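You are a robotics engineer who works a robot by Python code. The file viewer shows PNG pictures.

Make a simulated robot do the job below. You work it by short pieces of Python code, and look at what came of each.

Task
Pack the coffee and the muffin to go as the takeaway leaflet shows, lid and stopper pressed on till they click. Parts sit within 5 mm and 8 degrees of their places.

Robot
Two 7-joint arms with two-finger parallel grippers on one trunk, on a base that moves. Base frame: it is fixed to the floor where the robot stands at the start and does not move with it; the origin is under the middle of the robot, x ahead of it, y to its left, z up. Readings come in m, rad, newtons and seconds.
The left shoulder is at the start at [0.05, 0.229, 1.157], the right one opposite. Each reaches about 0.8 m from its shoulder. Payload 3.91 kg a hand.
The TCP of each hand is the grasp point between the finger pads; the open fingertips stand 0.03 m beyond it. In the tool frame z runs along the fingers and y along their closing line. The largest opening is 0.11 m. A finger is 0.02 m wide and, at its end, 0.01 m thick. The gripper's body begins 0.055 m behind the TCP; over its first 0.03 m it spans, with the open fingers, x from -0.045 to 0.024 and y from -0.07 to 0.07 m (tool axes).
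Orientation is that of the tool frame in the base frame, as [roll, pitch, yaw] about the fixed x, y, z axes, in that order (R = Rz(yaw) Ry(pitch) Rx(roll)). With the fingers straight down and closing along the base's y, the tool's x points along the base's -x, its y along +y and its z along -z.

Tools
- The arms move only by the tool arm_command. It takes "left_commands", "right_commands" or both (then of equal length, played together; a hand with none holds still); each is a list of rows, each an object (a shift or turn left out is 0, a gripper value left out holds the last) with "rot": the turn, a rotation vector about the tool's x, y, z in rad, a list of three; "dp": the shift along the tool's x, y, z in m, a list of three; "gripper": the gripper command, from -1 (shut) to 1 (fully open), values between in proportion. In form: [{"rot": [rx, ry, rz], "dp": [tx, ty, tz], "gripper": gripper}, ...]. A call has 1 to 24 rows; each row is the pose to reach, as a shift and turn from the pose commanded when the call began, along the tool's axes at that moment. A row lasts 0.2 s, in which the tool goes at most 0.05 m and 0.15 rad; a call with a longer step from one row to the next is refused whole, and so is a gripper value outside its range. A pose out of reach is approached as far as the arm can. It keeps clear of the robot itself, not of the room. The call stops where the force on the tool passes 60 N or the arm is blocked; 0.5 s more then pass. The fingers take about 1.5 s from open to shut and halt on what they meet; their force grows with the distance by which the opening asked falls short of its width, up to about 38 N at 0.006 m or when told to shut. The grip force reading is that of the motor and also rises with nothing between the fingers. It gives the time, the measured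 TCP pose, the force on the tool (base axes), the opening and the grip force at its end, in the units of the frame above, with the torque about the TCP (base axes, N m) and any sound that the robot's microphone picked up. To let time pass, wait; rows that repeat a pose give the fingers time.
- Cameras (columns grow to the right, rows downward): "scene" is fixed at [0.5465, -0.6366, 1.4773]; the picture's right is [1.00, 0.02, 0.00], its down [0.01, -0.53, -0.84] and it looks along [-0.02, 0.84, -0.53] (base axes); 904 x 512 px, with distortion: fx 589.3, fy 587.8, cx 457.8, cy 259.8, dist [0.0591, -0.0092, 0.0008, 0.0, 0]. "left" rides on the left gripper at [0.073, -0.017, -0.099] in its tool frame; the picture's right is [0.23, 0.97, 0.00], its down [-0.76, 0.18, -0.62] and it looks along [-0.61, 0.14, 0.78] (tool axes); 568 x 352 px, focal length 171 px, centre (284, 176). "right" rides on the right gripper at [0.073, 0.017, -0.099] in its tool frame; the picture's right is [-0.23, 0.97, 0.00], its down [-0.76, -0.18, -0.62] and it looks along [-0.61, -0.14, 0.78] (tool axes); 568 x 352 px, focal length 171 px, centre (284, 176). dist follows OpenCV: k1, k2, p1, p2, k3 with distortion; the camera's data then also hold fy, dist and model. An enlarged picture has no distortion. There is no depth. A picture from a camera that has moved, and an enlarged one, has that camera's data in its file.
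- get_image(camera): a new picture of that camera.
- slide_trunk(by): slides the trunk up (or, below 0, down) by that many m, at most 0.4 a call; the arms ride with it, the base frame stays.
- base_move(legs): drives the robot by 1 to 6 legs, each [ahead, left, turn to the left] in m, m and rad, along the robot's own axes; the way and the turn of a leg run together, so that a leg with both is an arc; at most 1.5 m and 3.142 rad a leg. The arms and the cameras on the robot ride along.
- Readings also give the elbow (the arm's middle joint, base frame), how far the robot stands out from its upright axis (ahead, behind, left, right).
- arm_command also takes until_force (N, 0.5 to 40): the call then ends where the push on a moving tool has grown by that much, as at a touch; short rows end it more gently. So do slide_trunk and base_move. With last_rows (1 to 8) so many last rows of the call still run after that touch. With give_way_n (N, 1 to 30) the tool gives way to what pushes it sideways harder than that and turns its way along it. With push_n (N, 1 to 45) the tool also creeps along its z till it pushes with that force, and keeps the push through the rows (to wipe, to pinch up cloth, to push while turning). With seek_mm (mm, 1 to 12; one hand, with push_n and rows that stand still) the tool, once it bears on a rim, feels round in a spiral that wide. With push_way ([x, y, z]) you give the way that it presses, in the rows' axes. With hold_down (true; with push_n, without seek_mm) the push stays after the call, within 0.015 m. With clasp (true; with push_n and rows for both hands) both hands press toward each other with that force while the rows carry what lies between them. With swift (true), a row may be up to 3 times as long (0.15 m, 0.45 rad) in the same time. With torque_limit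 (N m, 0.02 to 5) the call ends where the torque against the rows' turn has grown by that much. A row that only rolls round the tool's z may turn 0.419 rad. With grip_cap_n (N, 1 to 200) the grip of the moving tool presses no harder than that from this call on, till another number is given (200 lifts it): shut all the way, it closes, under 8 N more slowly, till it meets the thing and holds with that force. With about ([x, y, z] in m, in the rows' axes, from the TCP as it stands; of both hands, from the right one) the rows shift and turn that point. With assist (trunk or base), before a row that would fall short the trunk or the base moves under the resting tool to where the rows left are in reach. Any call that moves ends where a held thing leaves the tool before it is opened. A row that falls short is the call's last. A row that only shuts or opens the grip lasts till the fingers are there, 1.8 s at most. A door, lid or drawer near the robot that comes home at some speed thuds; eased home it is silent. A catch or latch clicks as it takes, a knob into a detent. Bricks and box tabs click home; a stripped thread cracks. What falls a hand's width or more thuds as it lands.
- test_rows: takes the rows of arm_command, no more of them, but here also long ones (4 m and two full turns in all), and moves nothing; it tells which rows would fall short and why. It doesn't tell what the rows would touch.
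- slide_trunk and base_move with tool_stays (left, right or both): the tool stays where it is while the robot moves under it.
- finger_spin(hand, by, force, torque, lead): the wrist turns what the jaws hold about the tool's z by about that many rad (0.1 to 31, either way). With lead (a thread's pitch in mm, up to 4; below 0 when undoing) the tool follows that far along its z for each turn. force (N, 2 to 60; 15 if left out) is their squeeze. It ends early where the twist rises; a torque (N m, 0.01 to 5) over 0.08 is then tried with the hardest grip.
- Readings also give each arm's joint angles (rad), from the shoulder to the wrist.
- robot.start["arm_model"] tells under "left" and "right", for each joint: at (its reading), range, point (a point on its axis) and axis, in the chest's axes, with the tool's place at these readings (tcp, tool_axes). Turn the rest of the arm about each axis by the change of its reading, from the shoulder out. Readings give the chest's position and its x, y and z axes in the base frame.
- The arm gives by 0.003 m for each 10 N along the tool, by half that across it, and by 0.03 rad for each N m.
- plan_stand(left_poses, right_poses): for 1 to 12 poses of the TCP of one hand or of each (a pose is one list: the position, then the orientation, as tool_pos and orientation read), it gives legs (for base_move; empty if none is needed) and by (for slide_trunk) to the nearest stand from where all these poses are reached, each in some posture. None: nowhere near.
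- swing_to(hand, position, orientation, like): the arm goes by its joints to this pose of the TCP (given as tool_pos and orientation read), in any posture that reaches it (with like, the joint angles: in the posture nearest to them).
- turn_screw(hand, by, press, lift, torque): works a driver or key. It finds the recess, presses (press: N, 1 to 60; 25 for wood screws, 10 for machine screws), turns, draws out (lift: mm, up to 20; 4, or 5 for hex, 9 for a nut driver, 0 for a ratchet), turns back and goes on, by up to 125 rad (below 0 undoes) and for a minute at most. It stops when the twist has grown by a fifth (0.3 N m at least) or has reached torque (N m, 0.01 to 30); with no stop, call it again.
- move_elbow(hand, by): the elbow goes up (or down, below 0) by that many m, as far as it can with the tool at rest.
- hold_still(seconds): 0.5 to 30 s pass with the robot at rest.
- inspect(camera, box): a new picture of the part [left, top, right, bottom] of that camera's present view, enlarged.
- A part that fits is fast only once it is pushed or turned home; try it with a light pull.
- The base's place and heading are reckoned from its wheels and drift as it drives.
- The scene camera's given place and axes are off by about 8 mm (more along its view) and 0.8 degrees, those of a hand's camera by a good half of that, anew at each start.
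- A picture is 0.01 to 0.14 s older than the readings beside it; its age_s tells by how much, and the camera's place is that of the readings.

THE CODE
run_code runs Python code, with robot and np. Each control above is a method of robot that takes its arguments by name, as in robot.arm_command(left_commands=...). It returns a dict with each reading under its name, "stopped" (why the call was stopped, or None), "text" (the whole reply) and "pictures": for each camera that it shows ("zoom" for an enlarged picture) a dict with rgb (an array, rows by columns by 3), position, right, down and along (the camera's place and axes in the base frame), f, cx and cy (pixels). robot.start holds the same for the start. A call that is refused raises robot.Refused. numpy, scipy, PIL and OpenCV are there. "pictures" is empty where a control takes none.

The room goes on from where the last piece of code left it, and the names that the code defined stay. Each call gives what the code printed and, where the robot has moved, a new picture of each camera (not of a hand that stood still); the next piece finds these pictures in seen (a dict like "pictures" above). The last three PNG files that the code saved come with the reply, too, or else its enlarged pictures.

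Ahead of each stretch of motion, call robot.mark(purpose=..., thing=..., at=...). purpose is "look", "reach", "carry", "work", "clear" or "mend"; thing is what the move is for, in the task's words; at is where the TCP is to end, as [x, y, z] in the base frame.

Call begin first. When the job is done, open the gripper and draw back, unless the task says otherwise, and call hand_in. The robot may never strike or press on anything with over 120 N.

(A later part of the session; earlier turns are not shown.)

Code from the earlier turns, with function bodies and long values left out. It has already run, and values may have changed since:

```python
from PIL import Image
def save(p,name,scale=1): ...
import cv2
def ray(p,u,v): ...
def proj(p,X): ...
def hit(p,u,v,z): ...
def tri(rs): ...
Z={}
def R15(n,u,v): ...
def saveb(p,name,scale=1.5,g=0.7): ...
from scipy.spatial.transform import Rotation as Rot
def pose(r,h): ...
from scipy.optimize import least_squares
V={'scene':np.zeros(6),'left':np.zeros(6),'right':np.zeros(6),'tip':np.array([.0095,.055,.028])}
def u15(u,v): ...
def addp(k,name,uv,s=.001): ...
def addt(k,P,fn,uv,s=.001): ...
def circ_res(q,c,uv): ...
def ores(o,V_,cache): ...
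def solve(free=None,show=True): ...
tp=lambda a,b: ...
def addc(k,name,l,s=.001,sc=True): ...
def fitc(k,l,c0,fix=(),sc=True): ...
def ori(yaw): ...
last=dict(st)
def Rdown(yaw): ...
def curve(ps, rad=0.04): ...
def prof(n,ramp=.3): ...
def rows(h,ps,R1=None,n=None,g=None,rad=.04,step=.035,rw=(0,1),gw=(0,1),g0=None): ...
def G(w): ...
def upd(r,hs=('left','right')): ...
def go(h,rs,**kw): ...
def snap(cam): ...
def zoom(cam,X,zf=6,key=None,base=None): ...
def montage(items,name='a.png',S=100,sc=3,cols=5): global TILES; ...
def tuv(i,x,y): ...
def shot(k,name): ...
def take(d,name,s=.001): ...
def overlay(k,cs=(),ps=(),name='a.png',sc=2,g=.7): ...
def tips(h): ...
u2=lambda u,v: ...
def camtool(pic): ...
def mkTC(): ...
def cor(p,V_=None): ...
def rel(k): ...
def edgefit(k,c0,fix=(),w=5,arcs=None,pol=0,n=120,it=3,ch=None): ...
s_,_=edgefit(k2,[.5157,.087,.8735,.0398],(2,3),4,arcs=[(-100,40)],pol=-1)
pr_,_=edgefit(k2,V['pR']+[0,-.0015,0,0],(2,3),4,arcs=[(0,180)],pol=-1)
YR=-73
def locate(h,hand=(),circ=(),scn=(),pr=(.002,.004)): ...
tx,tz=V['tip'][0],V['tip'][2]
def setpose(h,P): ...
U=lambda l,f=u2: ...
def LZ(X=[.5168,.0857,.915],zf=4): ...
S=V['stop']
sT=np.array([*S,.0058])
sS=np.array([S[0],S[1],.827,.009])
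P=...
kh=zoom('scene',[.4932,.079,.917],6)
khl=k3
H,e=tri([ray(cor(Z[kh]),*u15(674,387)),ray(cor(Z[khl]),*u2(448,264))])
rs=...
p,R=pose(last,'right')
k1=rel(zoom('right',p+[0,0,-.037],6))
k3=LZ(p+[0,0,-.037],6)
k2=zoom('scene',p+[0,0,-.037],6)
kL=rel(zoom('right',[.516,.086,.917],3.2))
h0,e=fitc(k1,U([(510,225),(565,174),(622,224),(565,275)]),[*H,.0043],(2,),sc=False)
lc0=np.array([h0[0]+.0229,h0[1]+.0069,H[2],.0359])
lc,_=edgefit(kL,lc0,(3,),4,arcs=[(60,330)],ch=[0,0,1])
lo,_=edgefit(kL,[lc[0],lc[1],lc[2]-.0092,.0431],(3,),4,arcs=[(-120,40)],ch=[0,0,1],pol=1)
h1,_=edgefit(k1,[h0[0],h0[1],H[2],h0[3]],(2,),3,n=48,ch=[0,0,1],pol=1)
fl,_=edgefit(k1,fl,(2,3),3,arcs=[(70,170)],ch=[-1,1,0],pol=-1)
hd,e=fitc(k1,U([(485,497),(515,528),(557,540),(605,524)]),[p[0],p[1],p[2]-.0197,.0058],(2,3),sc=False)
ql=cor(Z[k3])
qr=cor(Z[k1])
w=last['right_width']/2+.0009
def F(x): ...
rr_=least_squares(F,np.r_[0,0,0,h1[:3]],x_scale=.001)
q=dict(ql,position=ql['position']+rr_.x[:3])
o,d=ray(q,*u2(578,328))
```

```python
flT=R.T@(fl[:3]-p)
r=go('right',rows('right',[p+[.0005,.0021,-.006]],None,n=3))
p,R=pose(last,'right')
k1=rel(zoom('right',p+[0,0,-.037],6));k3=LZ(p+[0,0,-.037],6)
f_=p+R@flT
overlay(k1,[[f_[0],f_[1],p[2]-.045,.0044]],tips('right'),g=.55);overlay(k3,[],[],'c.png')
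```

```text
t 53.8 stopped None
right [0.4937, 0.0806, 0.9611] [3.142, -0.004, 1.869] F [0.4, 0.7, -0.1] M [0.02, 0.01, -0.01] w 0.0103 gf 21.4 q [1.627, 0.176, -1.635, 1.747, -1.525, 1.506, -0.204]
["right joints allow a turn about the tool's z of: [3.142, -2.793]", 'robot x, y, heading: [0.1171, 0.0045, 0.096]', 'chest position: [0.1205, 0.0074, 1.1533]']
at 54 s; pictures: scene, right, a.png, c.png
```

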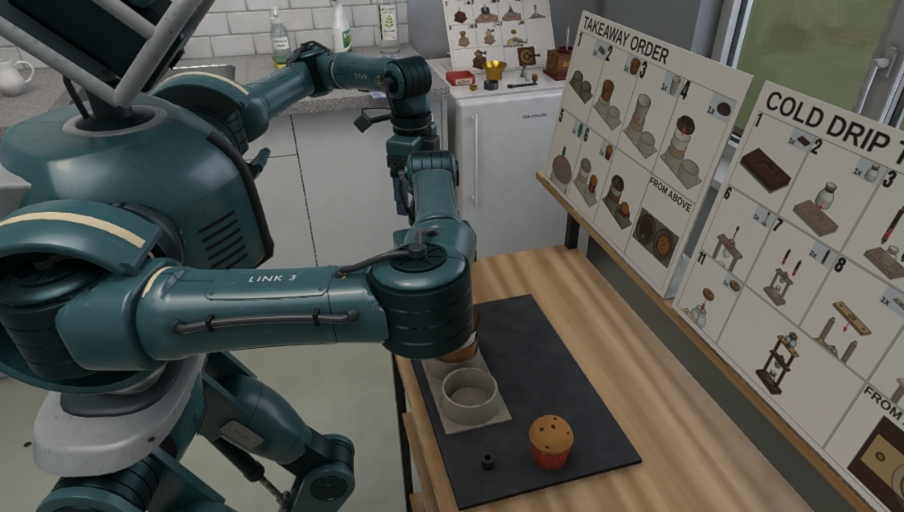

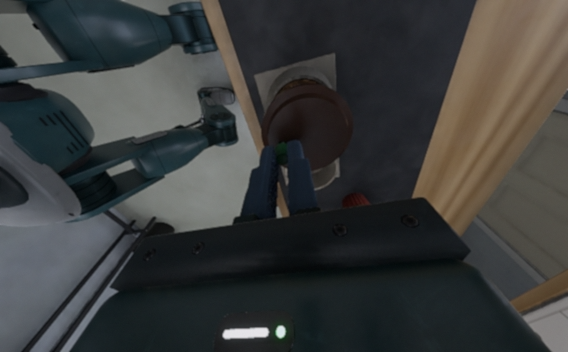

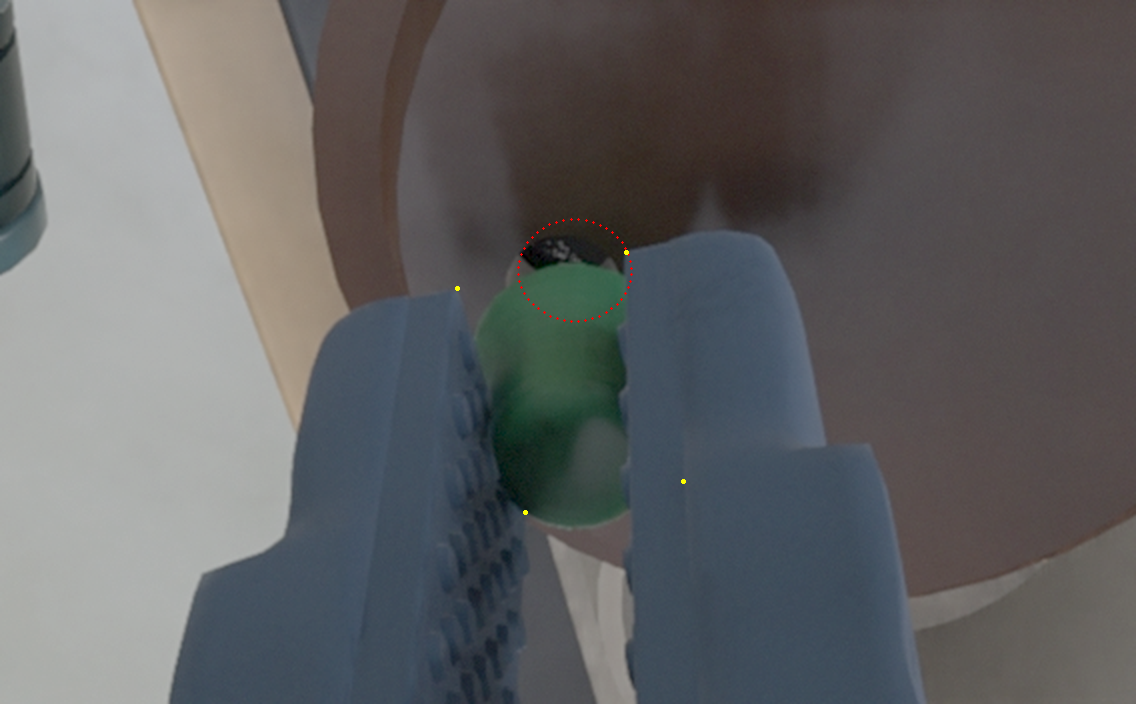

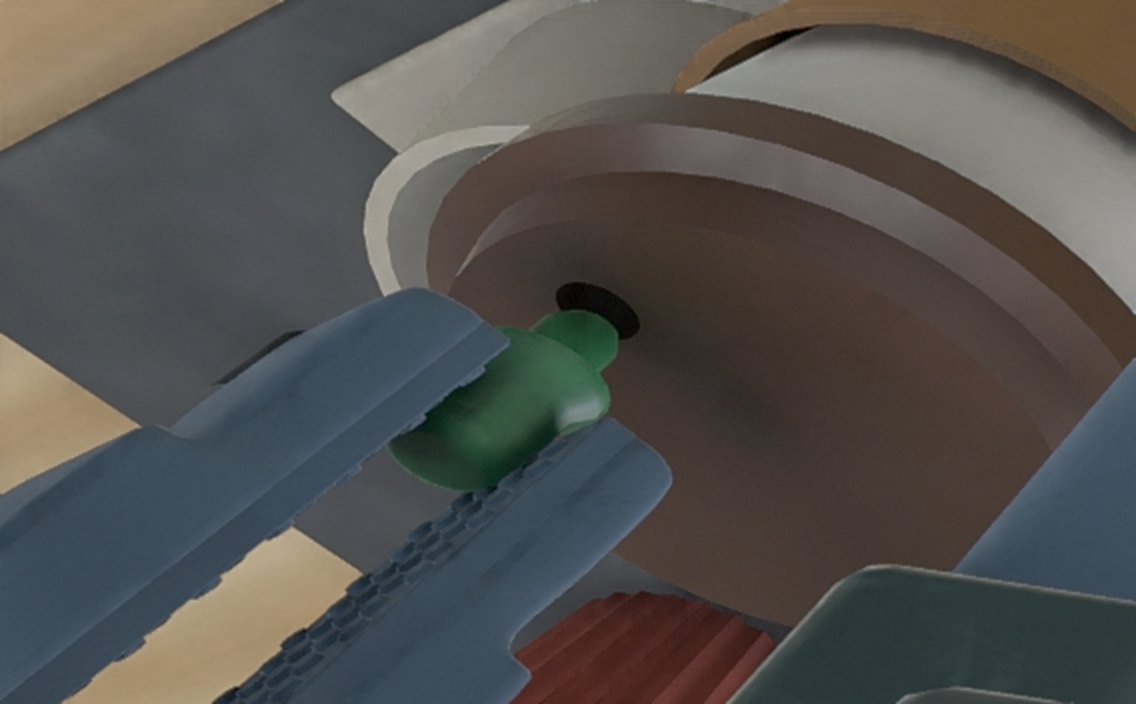

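```python
h0,e=fitc(k1,U([(506,280),(520,254),(545,238),(563,235),(590,241),(612,260)]),[p[0],p[1],p[2]-.045,.0044],(2,3),sc=False);print(h0,e)
ql=cor(Z[k3]);qr=cor(Z[k1]);h1=h0
def F(x):
    q=dict(ql,position=ql['position']+x[:3]);h=x[3:6]
    return np.r_[x[:3]/.003,(h[2]-p[2]+.045)/.001,(proj(q,p+R@[tx,-w,tz])[0]-u2(510,342))/.7,(proj(q,p+R@[tx,w,tz])[0]-u2(608,416))/.7,(proj(q,h)[0]-u2(598,311))/.5,(proj(qr,h)[0]-proj(qr,h1[:3])[0])/.5]
rr_=least_squares(F,np.r_[0,0,0,h1[:3]],x_scale=.001);print(rr_.x,rr_.cost,'shift',rr_.x[3:]-f_)
```

```text
[0.4928 0.0798 0.9161 0.0044] 0.6
[ 0.0005  0.0018 -0.0007  0.4928  0.0796  0.9157] 1.534330503530269 shift [-0.0008 -0.0015 -0.0134]
at 54 s; pictures: none, as the robot has not moved
```

```python
d=np.array([-.0007,-.0014,0])
rs=[{'dp':(R.T@(d*f+[0,0,-z])).tolist()} for f,z in((.7,.0003),(1,.001),(1,.002),(1,.0035),(1,.005),(1,.007),(1,.009),(1,.011),(1,.0125),(1,.014))]
z0=p[2]
r=go('right',rs,until_force=3)
p,R=pose(last,'right');print(z0-p[2])
k1=rel(zoom('right',p+[0,0,-.037],6));k3=LZ(p+[0,0,-.037],6)
overlay(k1,[],tips('right'),g=.55);overlay(k3,[],[],'c.png')
```

```text
t 56.5 stopped stopped in row 10 (right hand): the force on the tool changed by as much as was asked; the commanded pose now lies on the row's line, as far along as the tool got
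right [0.4923, 0.0788, 0.949] [3.138, -0.004, 1.871] F [-0.2, -0.2, -0.3] M [-0.01, -0.01, -0.01] w 0.0103 gf 21.3 q [1.609, 0.18, -1.651, 1.756, -1.55, 1.487, -0.199]
["right joints allow a turn about the tool's z of: [3.142, -2.793]", 'robot x, y, heading: [0.1171, 0.0045, 0.096]', 'chest position: [0.1204, 0.0074, 1.1533]', 'heard: snap', "stopped in row 10 (right hand): the force on the tool changed by as much as was asked; the commanded pose now lies on the row's line, as far along as the tool got"]
0.0121
at 56 s; pictures: scene, right, a.png, c.png
```

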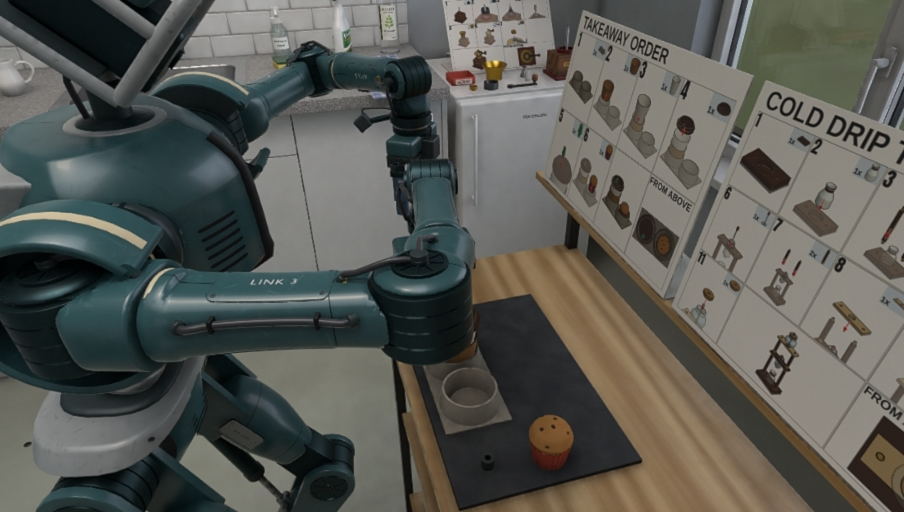

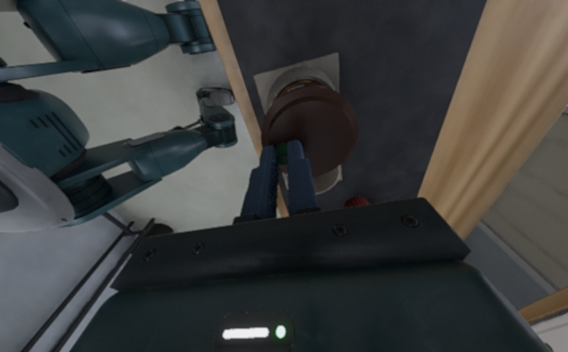

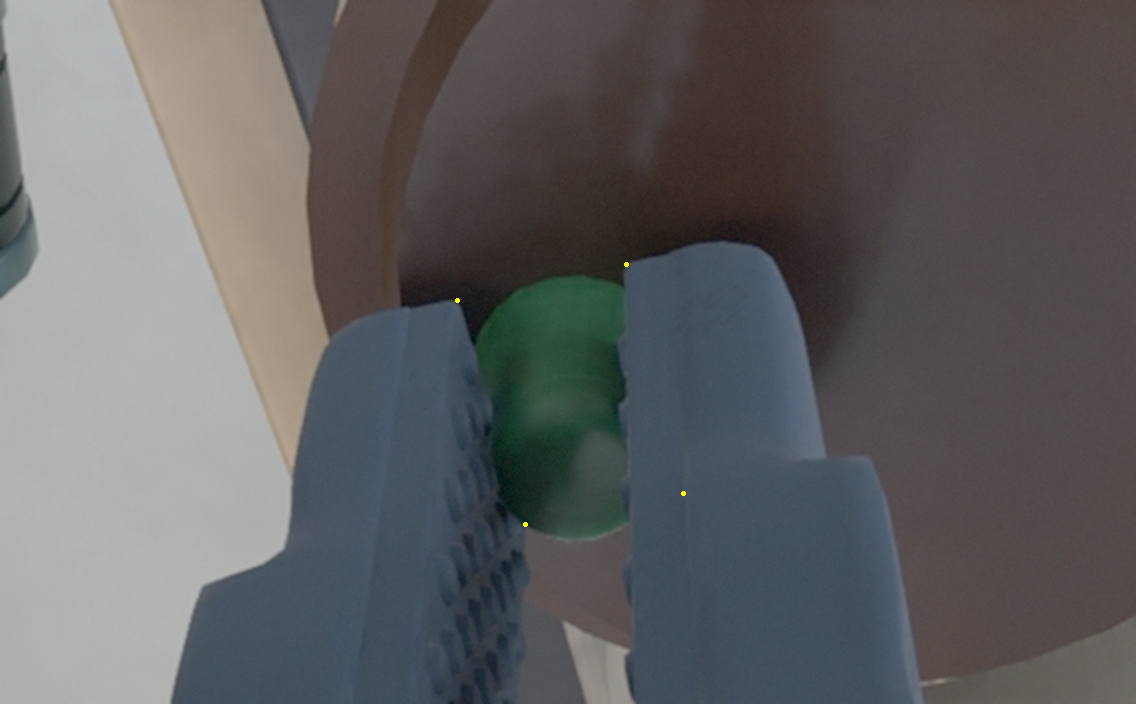

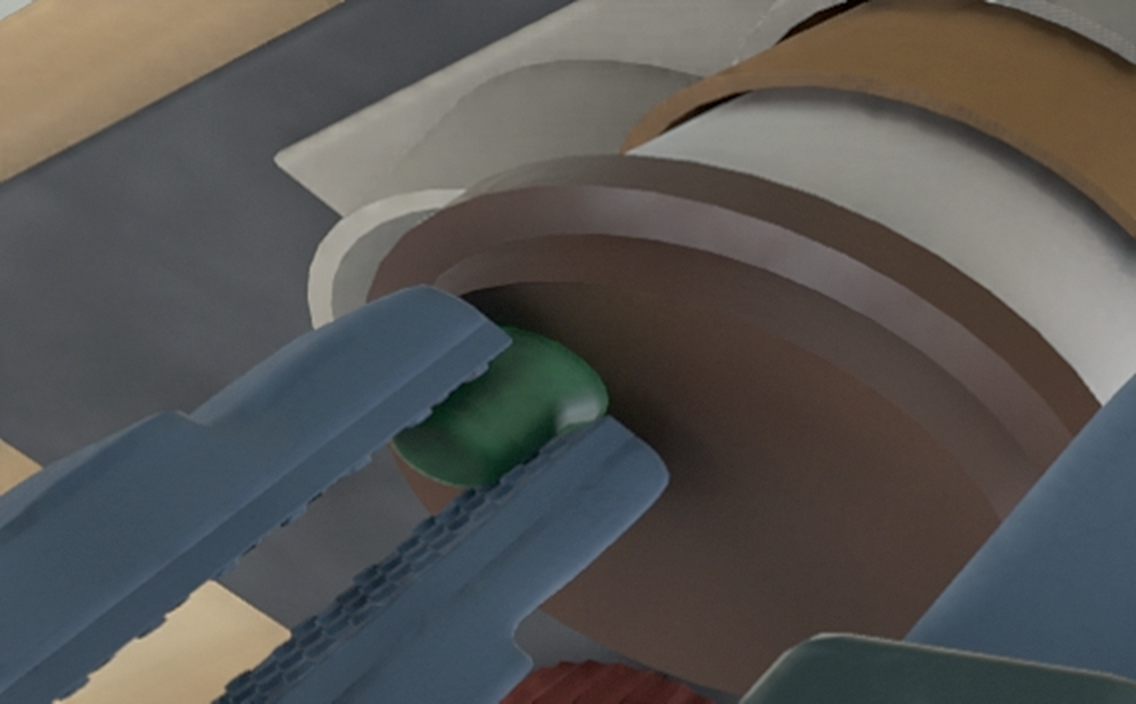

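```python
robot.mark(purpose='work',thing='stopper',at=[float(p[0]),float(p[1]),float(p[2])])
ka=LZ()
r=go('right',[{'dp':[0,0,z]} for z in(.0015,.003,.0035,.001,-.0015,-.0028,-.0028,-.0028,-.0028)]);print(r.get('right_mean force'))
kb=LZ()
a=np.hstack([Z[ka]['rgb'],Z[kb]['rgb']])
Image.fromarray((255*(a/255.)**.7).astype(np.uint8)).resize((int(a.shape[1]*1.5),int(a.shape[0]*1.5)),Image.LANCZOS).save('a.png')
```

```text
t 58.5 stopped None
right [0.4937, 0.0796, 0.9532] [-3.141, 0.0, 1.869] F [0.0, 0.9, -3.0] M [0.0, 0.06, 0.04] w 0.0103 gf 21.6 q [1.613, 0.178, -1.648, 1.752, -1.541, 1.497, -0.199]
["right joints allow a turn about the tool's z of: [3.142, -2.793]", 'robot x, y, heading: [0.1171, 0.0045, 0.096]', 'chest position: [0.1206, 0.0074, 1.1533]']
[-0.1, -0.3, -1.91]
at 58 s; pictures: scene, a.png
```

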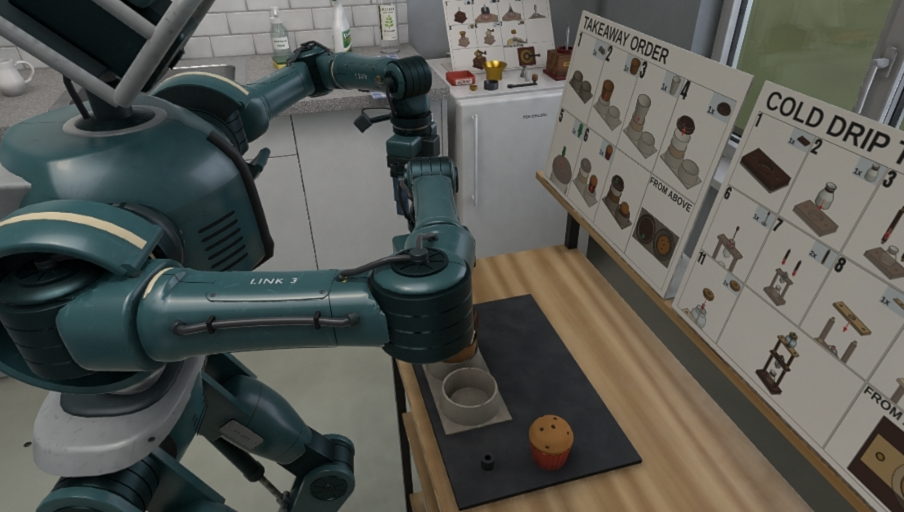

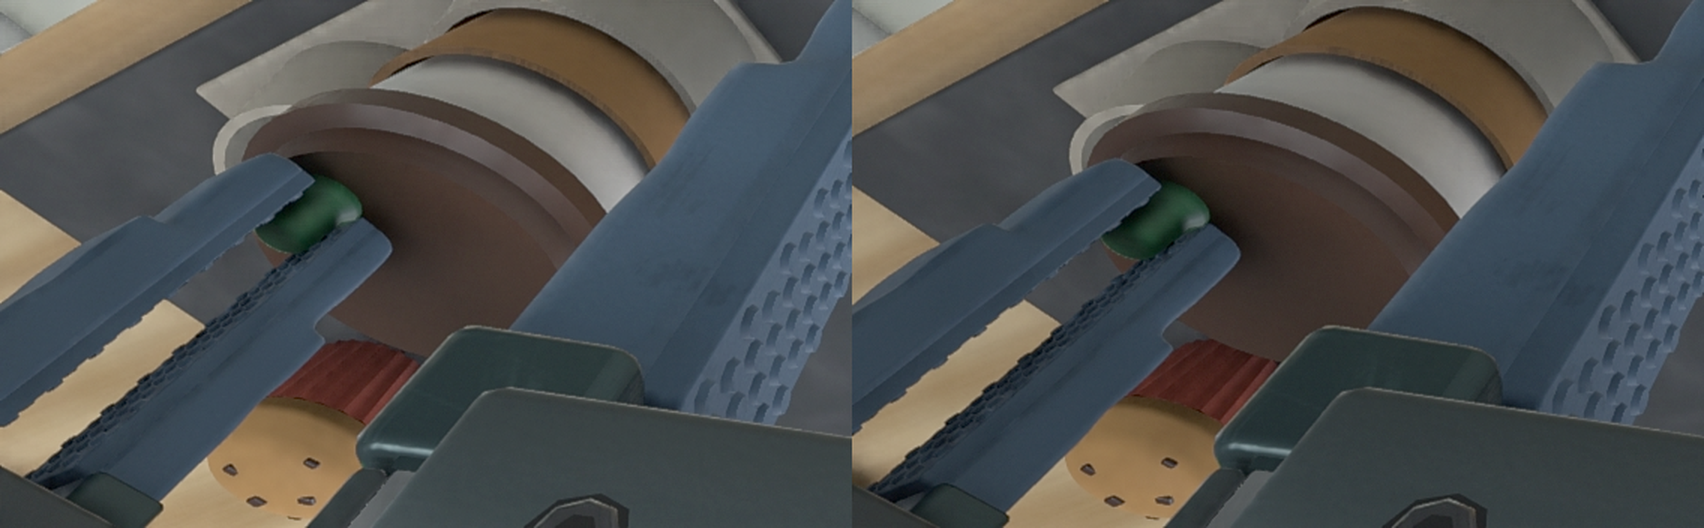

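```python
r=go('right',[{'dp':[0,0,z]} for z in(.001,.0025,.0034)])
km=zoom('scene',[.6505,-.096,.85],6);saveb(Z[km],'a.png')
def sil(k,seed):
    a=cv2.GaussianBlur(Z[k]['rgb'],(3,3),0).astype(float);rr,gg,bb=a[...,0],a[...,1],a[...,2]
    m=((gg/(rr+1)>.5)&(gg/(rr+1)<.75)&(bb/(rr+1)<.48)).astype(np.uint8)
    n,l=cv2.connectedComponents(m);u,v=proj(cor(Z[k]),seed)[0].round().astype(int);ids,c=np.unique(l[v-12:v+12,u-12:u+12],return_counts=True);c[ids==0]=0;m=(l==ids[c.argmax()]).astype(np.uint8)
    c=max(cv2.findContours(m,cv2.RETR_EXTERNAL,cv2.CHAIN_APPROX_NONE)[0],key=len)[:,0].astype(float)
    H_,W_=m.shape;c=c[(c[:,0]>2)&(c[:,1]>2)&(c[:,0]<W_-3)&(c[:,1]<H_-3)];return c[::6]
ks=[km,'r_28','r_14','l_5'];sils={k:sil(k,[.6505,-.096,.868]) for k in ks}
def F(x):
    o=[]
    for k,uv in sils.items():
        q=cor(Z[k]);d=q['along']+((uv[:,:1]-q['cx'])/q['f'])*q['right']+((uv[:,1:]-q['cy'])/q['f'])*q['down'];s=np.array([x[3],x[3],x[4]]);d=d/s;d/=np.linalg.norm(d,axis=1,keepdims=True)
        o.append((np.linalg.norm(np.cross((x[:3]-q['position'])/s,d),axis=1)-1)*30)
    return np.concatenate(o)
rr_=least_squares(F,[.6505,-.096,.855,.029,.02],x_scale=.001,loss='cauchy',f_scale=.5);MU=rr_.x;print(MU,np.median(np.abs(rr_.fun)))
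print('muf bot',fitc('s3',[(632,630),(680,676),(755,697),(830,672),(865,630)],[*MU[:2],.811,.022],(2,)))
print('muf paper top',fitc('s3',[(603,480),(640,543),(720,585),(800,590),(870,558),(905,520)],[*MU[:2],.85,.028],(0,1)))
kp=zoom('scene',V['pR'][:3],6);pr_,_=edgefit(kp,pr_,(2,3),4,pol=-1);overlay(kp,[pr_],name='b.png',sc=1.5)
```

```text
t 59.2 stopped None
right [0.4924, 0.0777, 0.9502] [-3.141, 0.0, 1.869] F [-1.2, 0.3, 1.2] M [-0.01, 0.01, -0.02] w 0.0103 gf 20.9 q [1.609, 0.178, -1.651, 1.752, -1.546, 1.492, -0.199]
["right joints allow a turn about the tool's z of: [3.142, -2.793]", 'robot x, y, heading: [0.1171, 0.0045, 0.096]', 'chest position: [0.1203, 0.0074, 1.1534]']
[ 0.6503 -0.0961  0.8545  0.0287  0.0195] 0.29142875688642933
muf bot (array([ 0.6511, -0.0946,  0.811 ,  0.0232]), np.float64(1.4))
muf paper top (array([ 0.6503, -0.0961,  0.8477,  0.0281]), np.float64(1.7))
s_93 [ 0.5426 -0.0015  0.847   0.0409] inl 118 / 120 rms 0.26
at 59 s; pictures: scene, a.png, b.png
```

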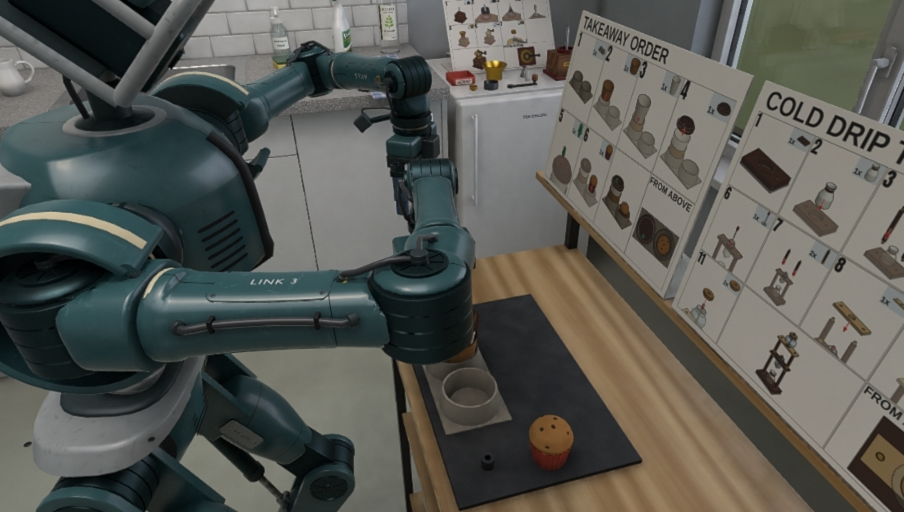

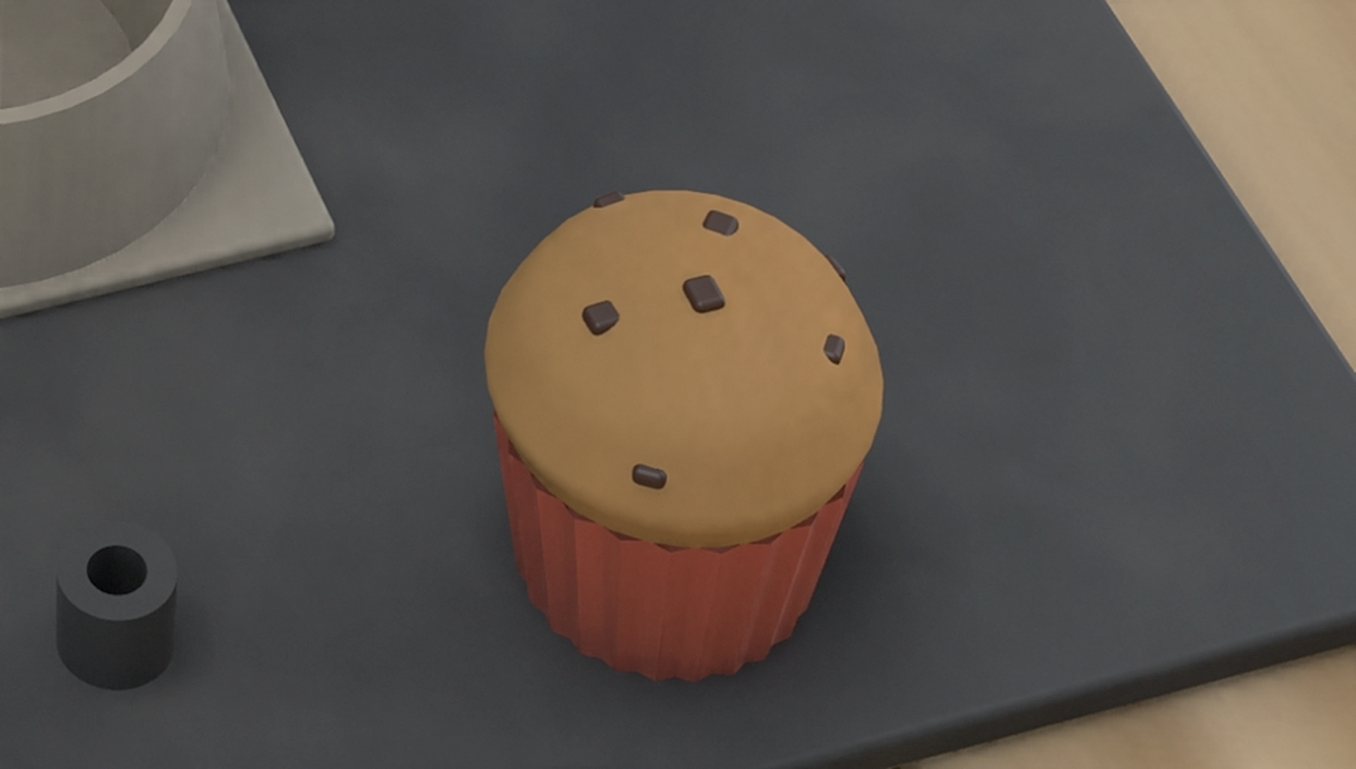

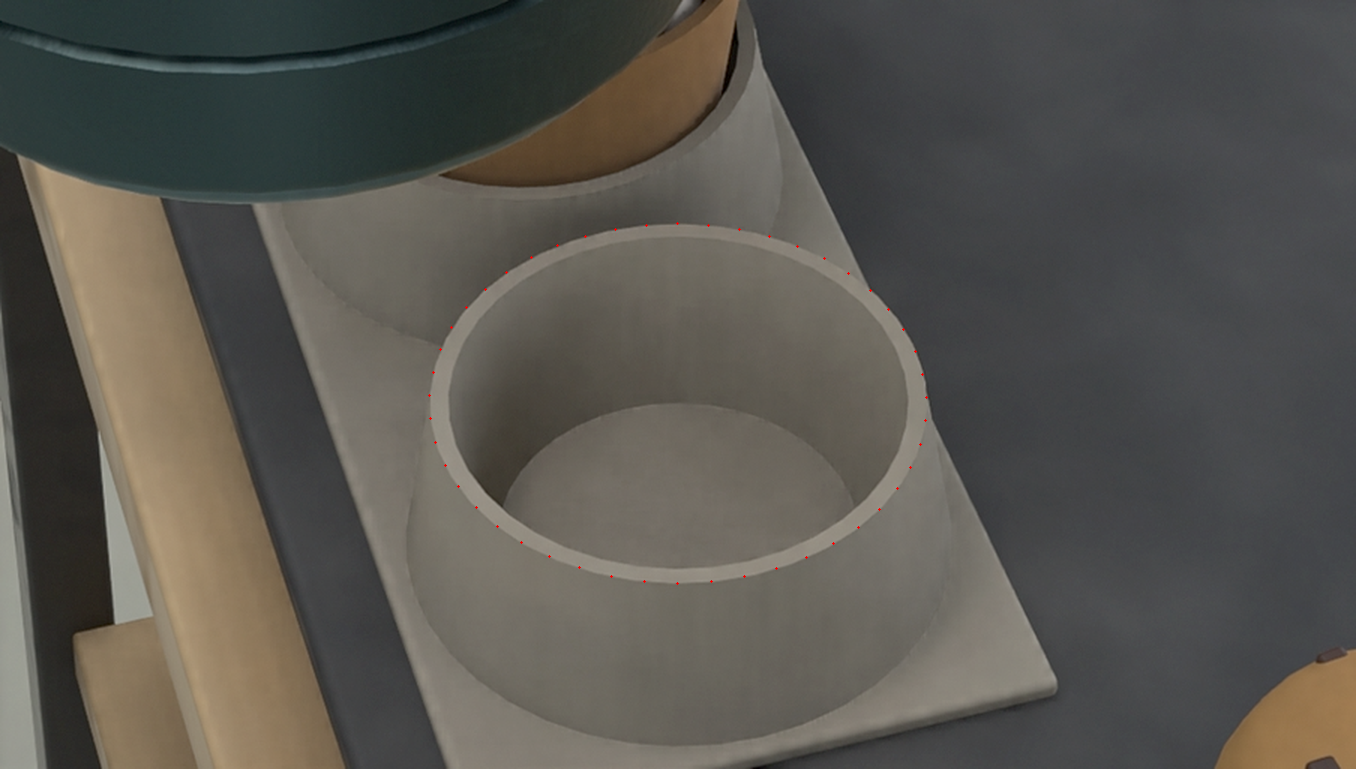

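```python
robot.mark(purpose='clear',thing='stopper',at=[.493,.079,.99])
r=go('right',[{'gripper':G(.03)}])
M=np.array([.6505,-.0958])
robot.mark(purpose='reach',thing='muffin',at=[.6505,-.0958,.8745])
p=np.array([.4926,.0785,.9497]);setpose('right',(p,pose(last,'right')[1]))
rs=rows('right',[[p[0],p[1],.997],[M[0]-.02,M[1]+.02,.985],[*M,.95],[*M,.912]],Rdown(YR),rad=[.025,.05,.02],n=13,g=G(.08),g0=G(.03),gw=(.08,.5))
r=go('right',rs)
p,R=pose(last,'right')
k1=rel(zoom('right',[*M,.86],3));k2=zoom('scene',[*M,.865],6)
mc=[*M,.8545,.0287]
overlay(k1,[mc],tips('right')+[V['chip']]);overlay(k2,[mc],tips('right'),'b.png',1.5,.55)
k3=LZ();overlay(k3,[[.5162,.0862,.9172,.0359]],name='c.png')
```

```text
t 60.0 stopped None
right [0.4924, 0.0777, 0.9497] [-3.141, 0.0, 1.869] F [1.4, 0.6, -0.4] M [-0.03, 0.0, 0.0] w 0.0306 gf 0.0 q [1.607, 0.178, -1.651, 1.752, -1.546, 1.492, -0.197]
["right joints allow a turn about the tool's z of: [3.142, -2.793]", 'robot x, y, heading: [0.1171, 0.0045, 0.096]', 'chest position: [0.1205, 0.0074, 1.1533]']
t 63.0 stopped None
right [0.6506, -0.0959, 0.9116] [3.14, -0.002, 1.87] F [-0.4, 0.9, 0.9] M [0.0, -0.01, -0.01] w 0.0802 gf 0.0 q [1.517, 0.574, -1.651, 1.491, -1.607, 1.456, -0.85]
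["right joints allow a turn about the tool's z of: [3.84, -2.094]", 'robot x, y, heading: [0.1171, 0.0045, 0.096]', 'chest position: [0.1205, 0.0074, 1.1533]']
at 63 s; pictures: scene, right, a.png, b.png, c.png
```

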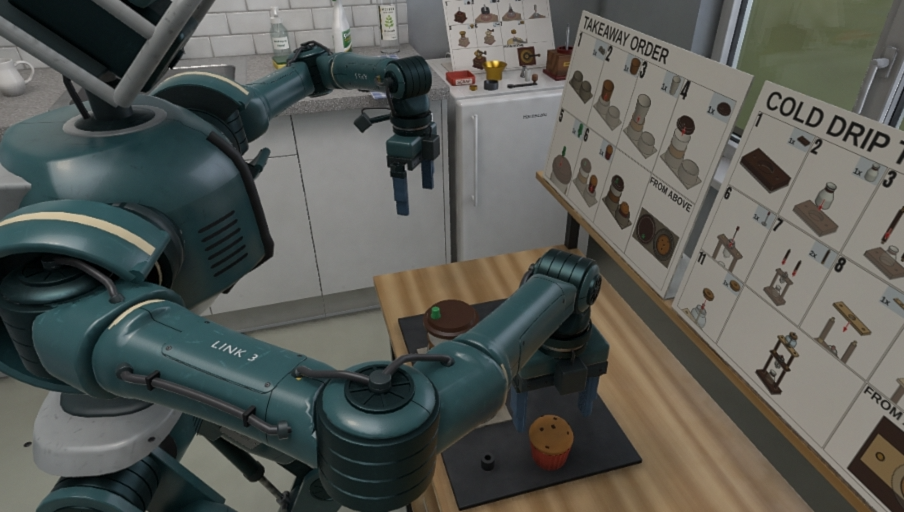

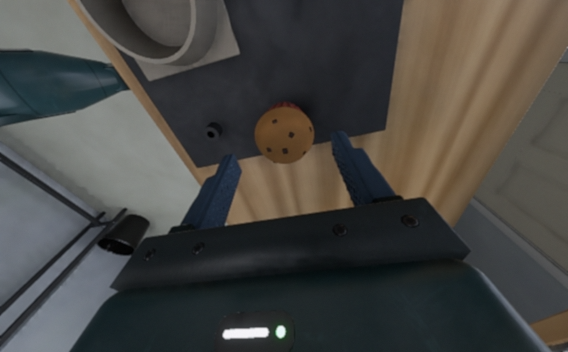

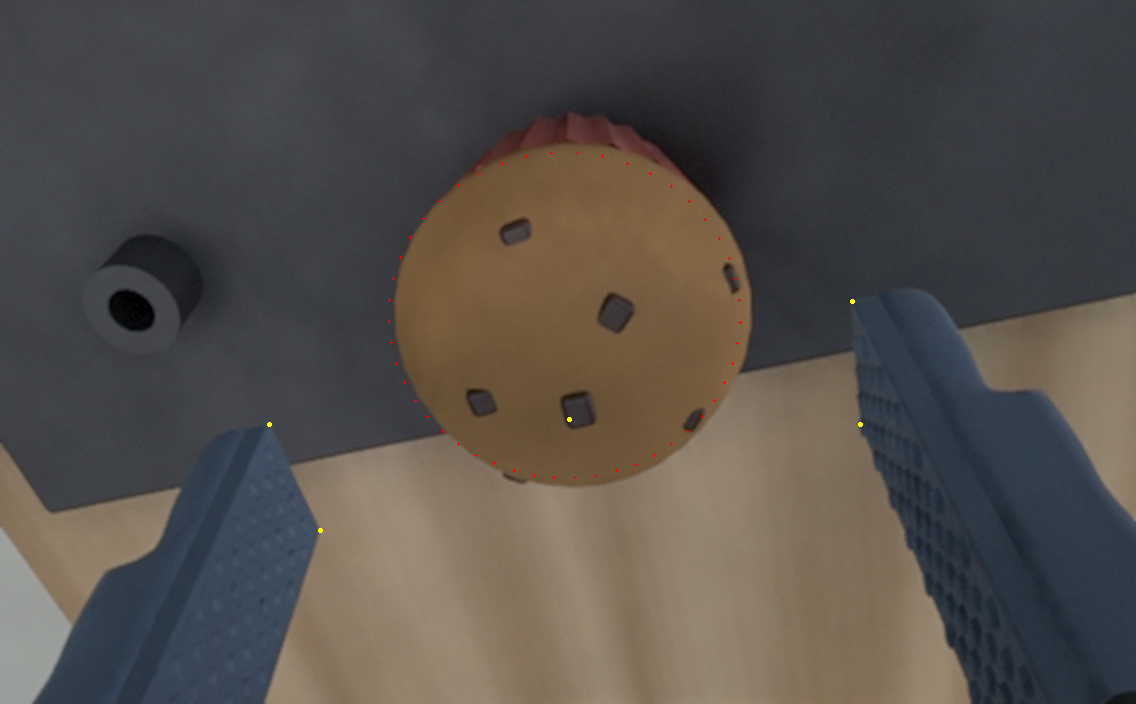

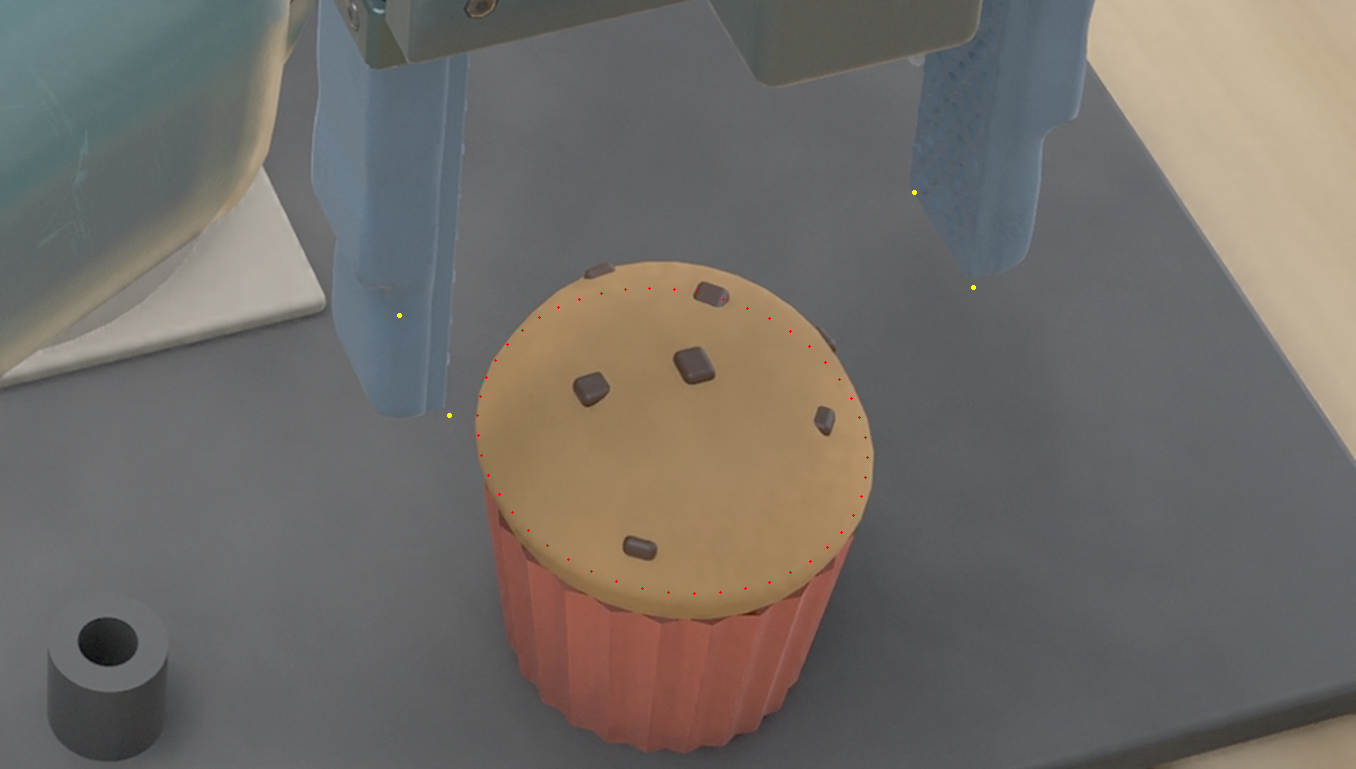

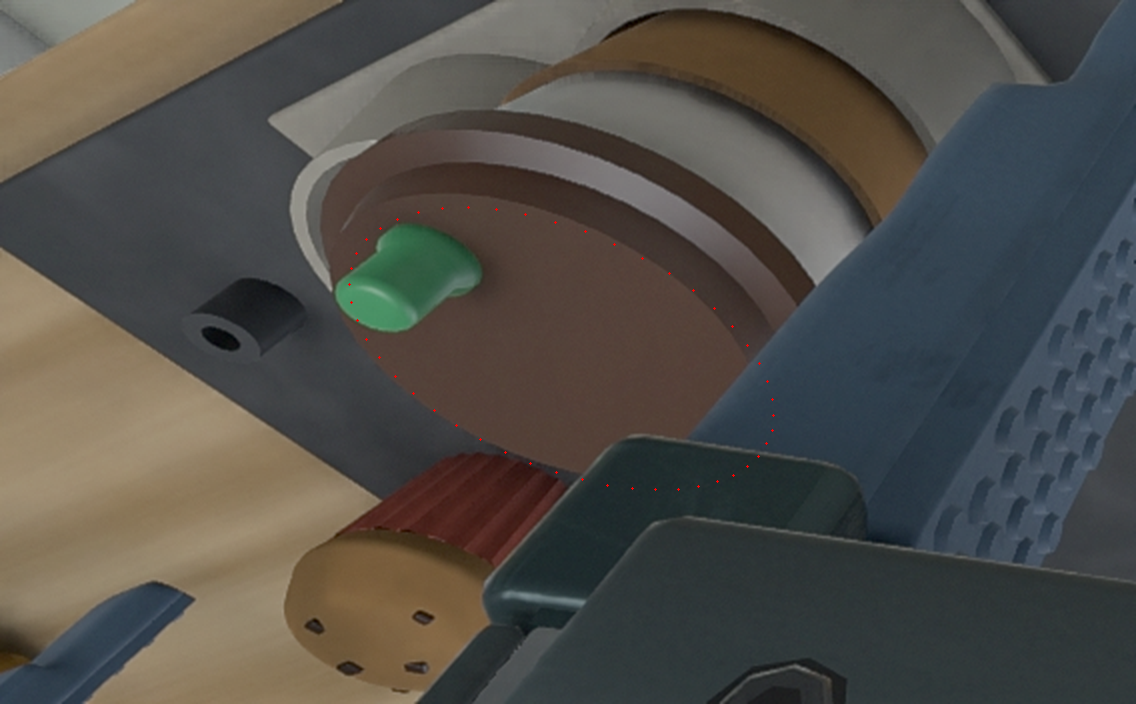

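```python
w=last['right_width']/2+.0009
P=locate('right',[(k1,V['chip'],u2(578,412))],[],[(k2,[tx,w,tz],u15(910,187)),(k2,[-tx,w,tz],u15(969,281)),(k2,[-tx,-w,tz],u15(444,410))])
setpose('right',P)
r=go('right',rows('right',[[M[0]-.0003,M[1],.8745]],None,n=4,g=G(.07)))
r=go('right',[{'gripper':-1}],grip_cap_n=6)
p,R=pose(last,'right')
k1=rel(zoom('right',[*M,.86],3));k2=zoom('scene',[*M,.85],6)
overlay(k1,[mc],tips('right')+[V['chip']]);overlay(k2,[mc],tips('right')+[V['chip']],'b.png',1.5,.55)
```

```text
delta [-0.001  -0.0004  0.0016 -0.0001  0.0002  0.0003] cost 1.0 pos [ 0.6496 -0.0963  0.9132] eul [ 3.1402 -0.0019  1.8703]
t 64.2 stopped None
right [0.6512, -0.0941, 0.8721] [3.14, -0.004, 1.87] F [0.6, 0.0, -0.1] M [0.04, -0.03, 0.03] w 0.0698 gf 0.0 q [1.463, 0.552, -1.696, 1.452, -1.641, 1.375, -0.857]
["right joints allow a turn about the tool's z of: [3.84, -2.094]", 'robot x, y, heading: [0.1171, 0.0045, 0.096]', 'chest position: [0.1215, 0.0071, 1.1535]']
t 65.3 stopped None
right [0.6513, -0.094, 0.8717] [3.141, -0.003, 1.869] F [0.3, -0.6, 0.0] M [0.0, 0.0, 0.02] w 0.0582 gf 3.9 q [1.461, 0.552, -1.696, 1.452, -1.642, 1.375, -0.857]
["right joints allow a turn about the tool's z of: [3.84, -2.094]", 'robot x, y, heading: [0.1171, 0.0045, 0.096]', 'chest position: [0.1216, 0.0071, 1.1534]']
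at 65 s; pictures: scene, right, a.png, b.png
```

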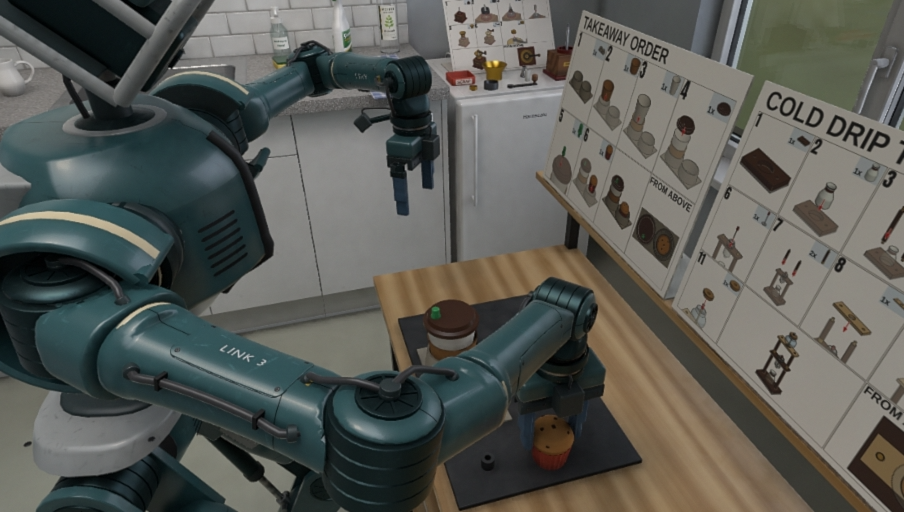

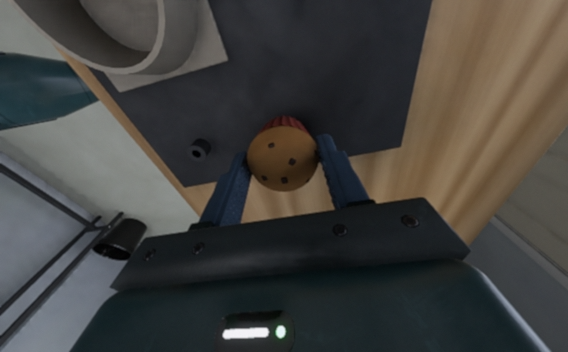

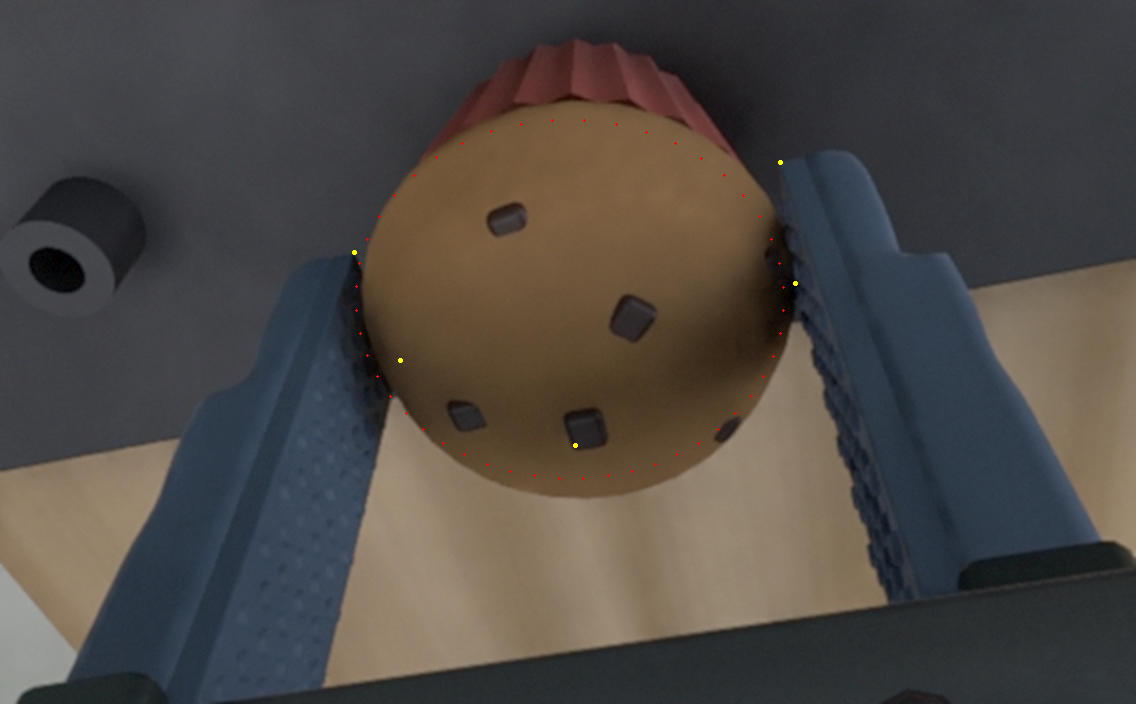

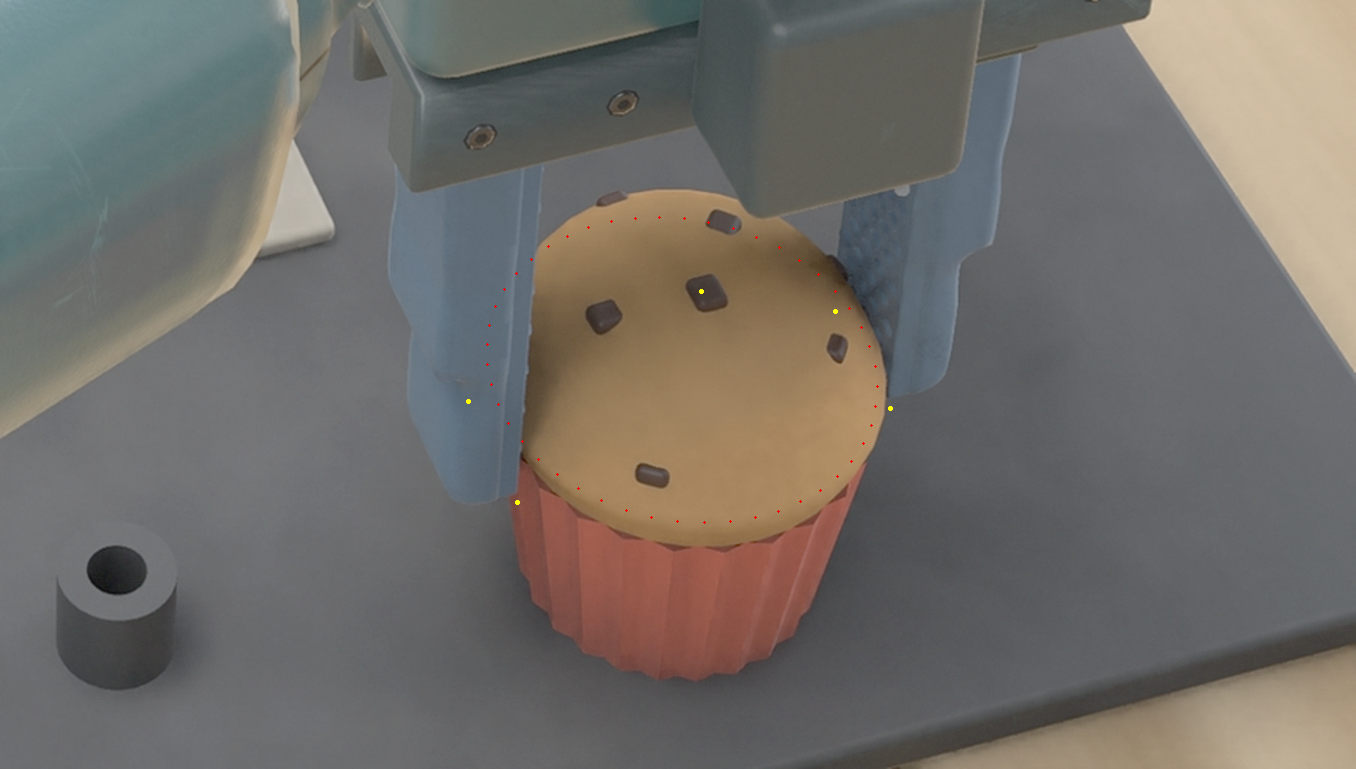

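```python
kc=zoom('scene',[.515,.086,.89],6)
w=last['right_width']/2+.0009
chip2=V['chip']+[.0005,.0001,0]
P=locate('right',[(k1,chip2,u2(587,431))],[],[(k2,[-tx,w,tz],u15(888,400)),(k2,[-tx,-w,tz],u15(517,496))])
offM=np.array([M[0]+.0005,M[1]+.0001,.8545])-P[0];offC=chip2-P[0];print(offM)
setpose('right',P);p=P[0];T=pr_[:2]-offM[:2];zM=p[2]
robot.mark(purpose='carry',thing='muffin',at=[*map(float,T),.878])
r=go('right',rows('right',[[p[0],p[1],.938],[*T,.938],[*T,.915]],None,rad=[.035,.022],n=12),grip_cap_n=8)
p,R=pose(last,'right')
k1=rel(zoom('right',p+[0,0,-.035],2.5));k2=zoom('scene',p+[0,0,-.05],6)
overlay(k1,[pr_],tips('right')+[p+offC]);overlay(k2,[pr_,[*(p+offM+[0,0,-.0435]),.0232]],tips('right')+[p+offC],'b.png',1.5,.55)
lc,_=edgefit(kc,[.5138,.085,.9168,.0359],(2,3),6,ch=[1,0,0]);overlay(kc,[lc,s_],name='c.png',sc=1.5)
```

```text
delta [-0.0007 -0.0005  0.0021  0.0001 -0.0017  0.0013] cost 1.7 pos [ 0.6506 -0.0945  0.8738] eul [ 3.1394 -0.0026  1.8703]
[ 0.0004 -0.0012 -0.0193]
t 68.0 stopped None
right [0.5431, -0.0008, 0.9137] [3.139, -0.003, 1.872] F [0.9, 0.0, -0.2] M [0.01, 0.0, 0.03] w 0.0576 gf 7.8 q [1.534, 0.421, -1.682, 1.785, -1.632, 1.45, -0.401]
["right joints allow a turn about the tool's z of: [3.316, -2.618]", 'robot x, y, heading: [0.1171, 0.0045, 0.096]', 'chest position: [0.1216, 0.007, 1.1533]']
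s_99 [0.5139 0.0846 0.9168 0.0359] inl 101 / 120 rms 0.3
at 68 s; pictures: scene, right, a.png, b.png, c.png
```

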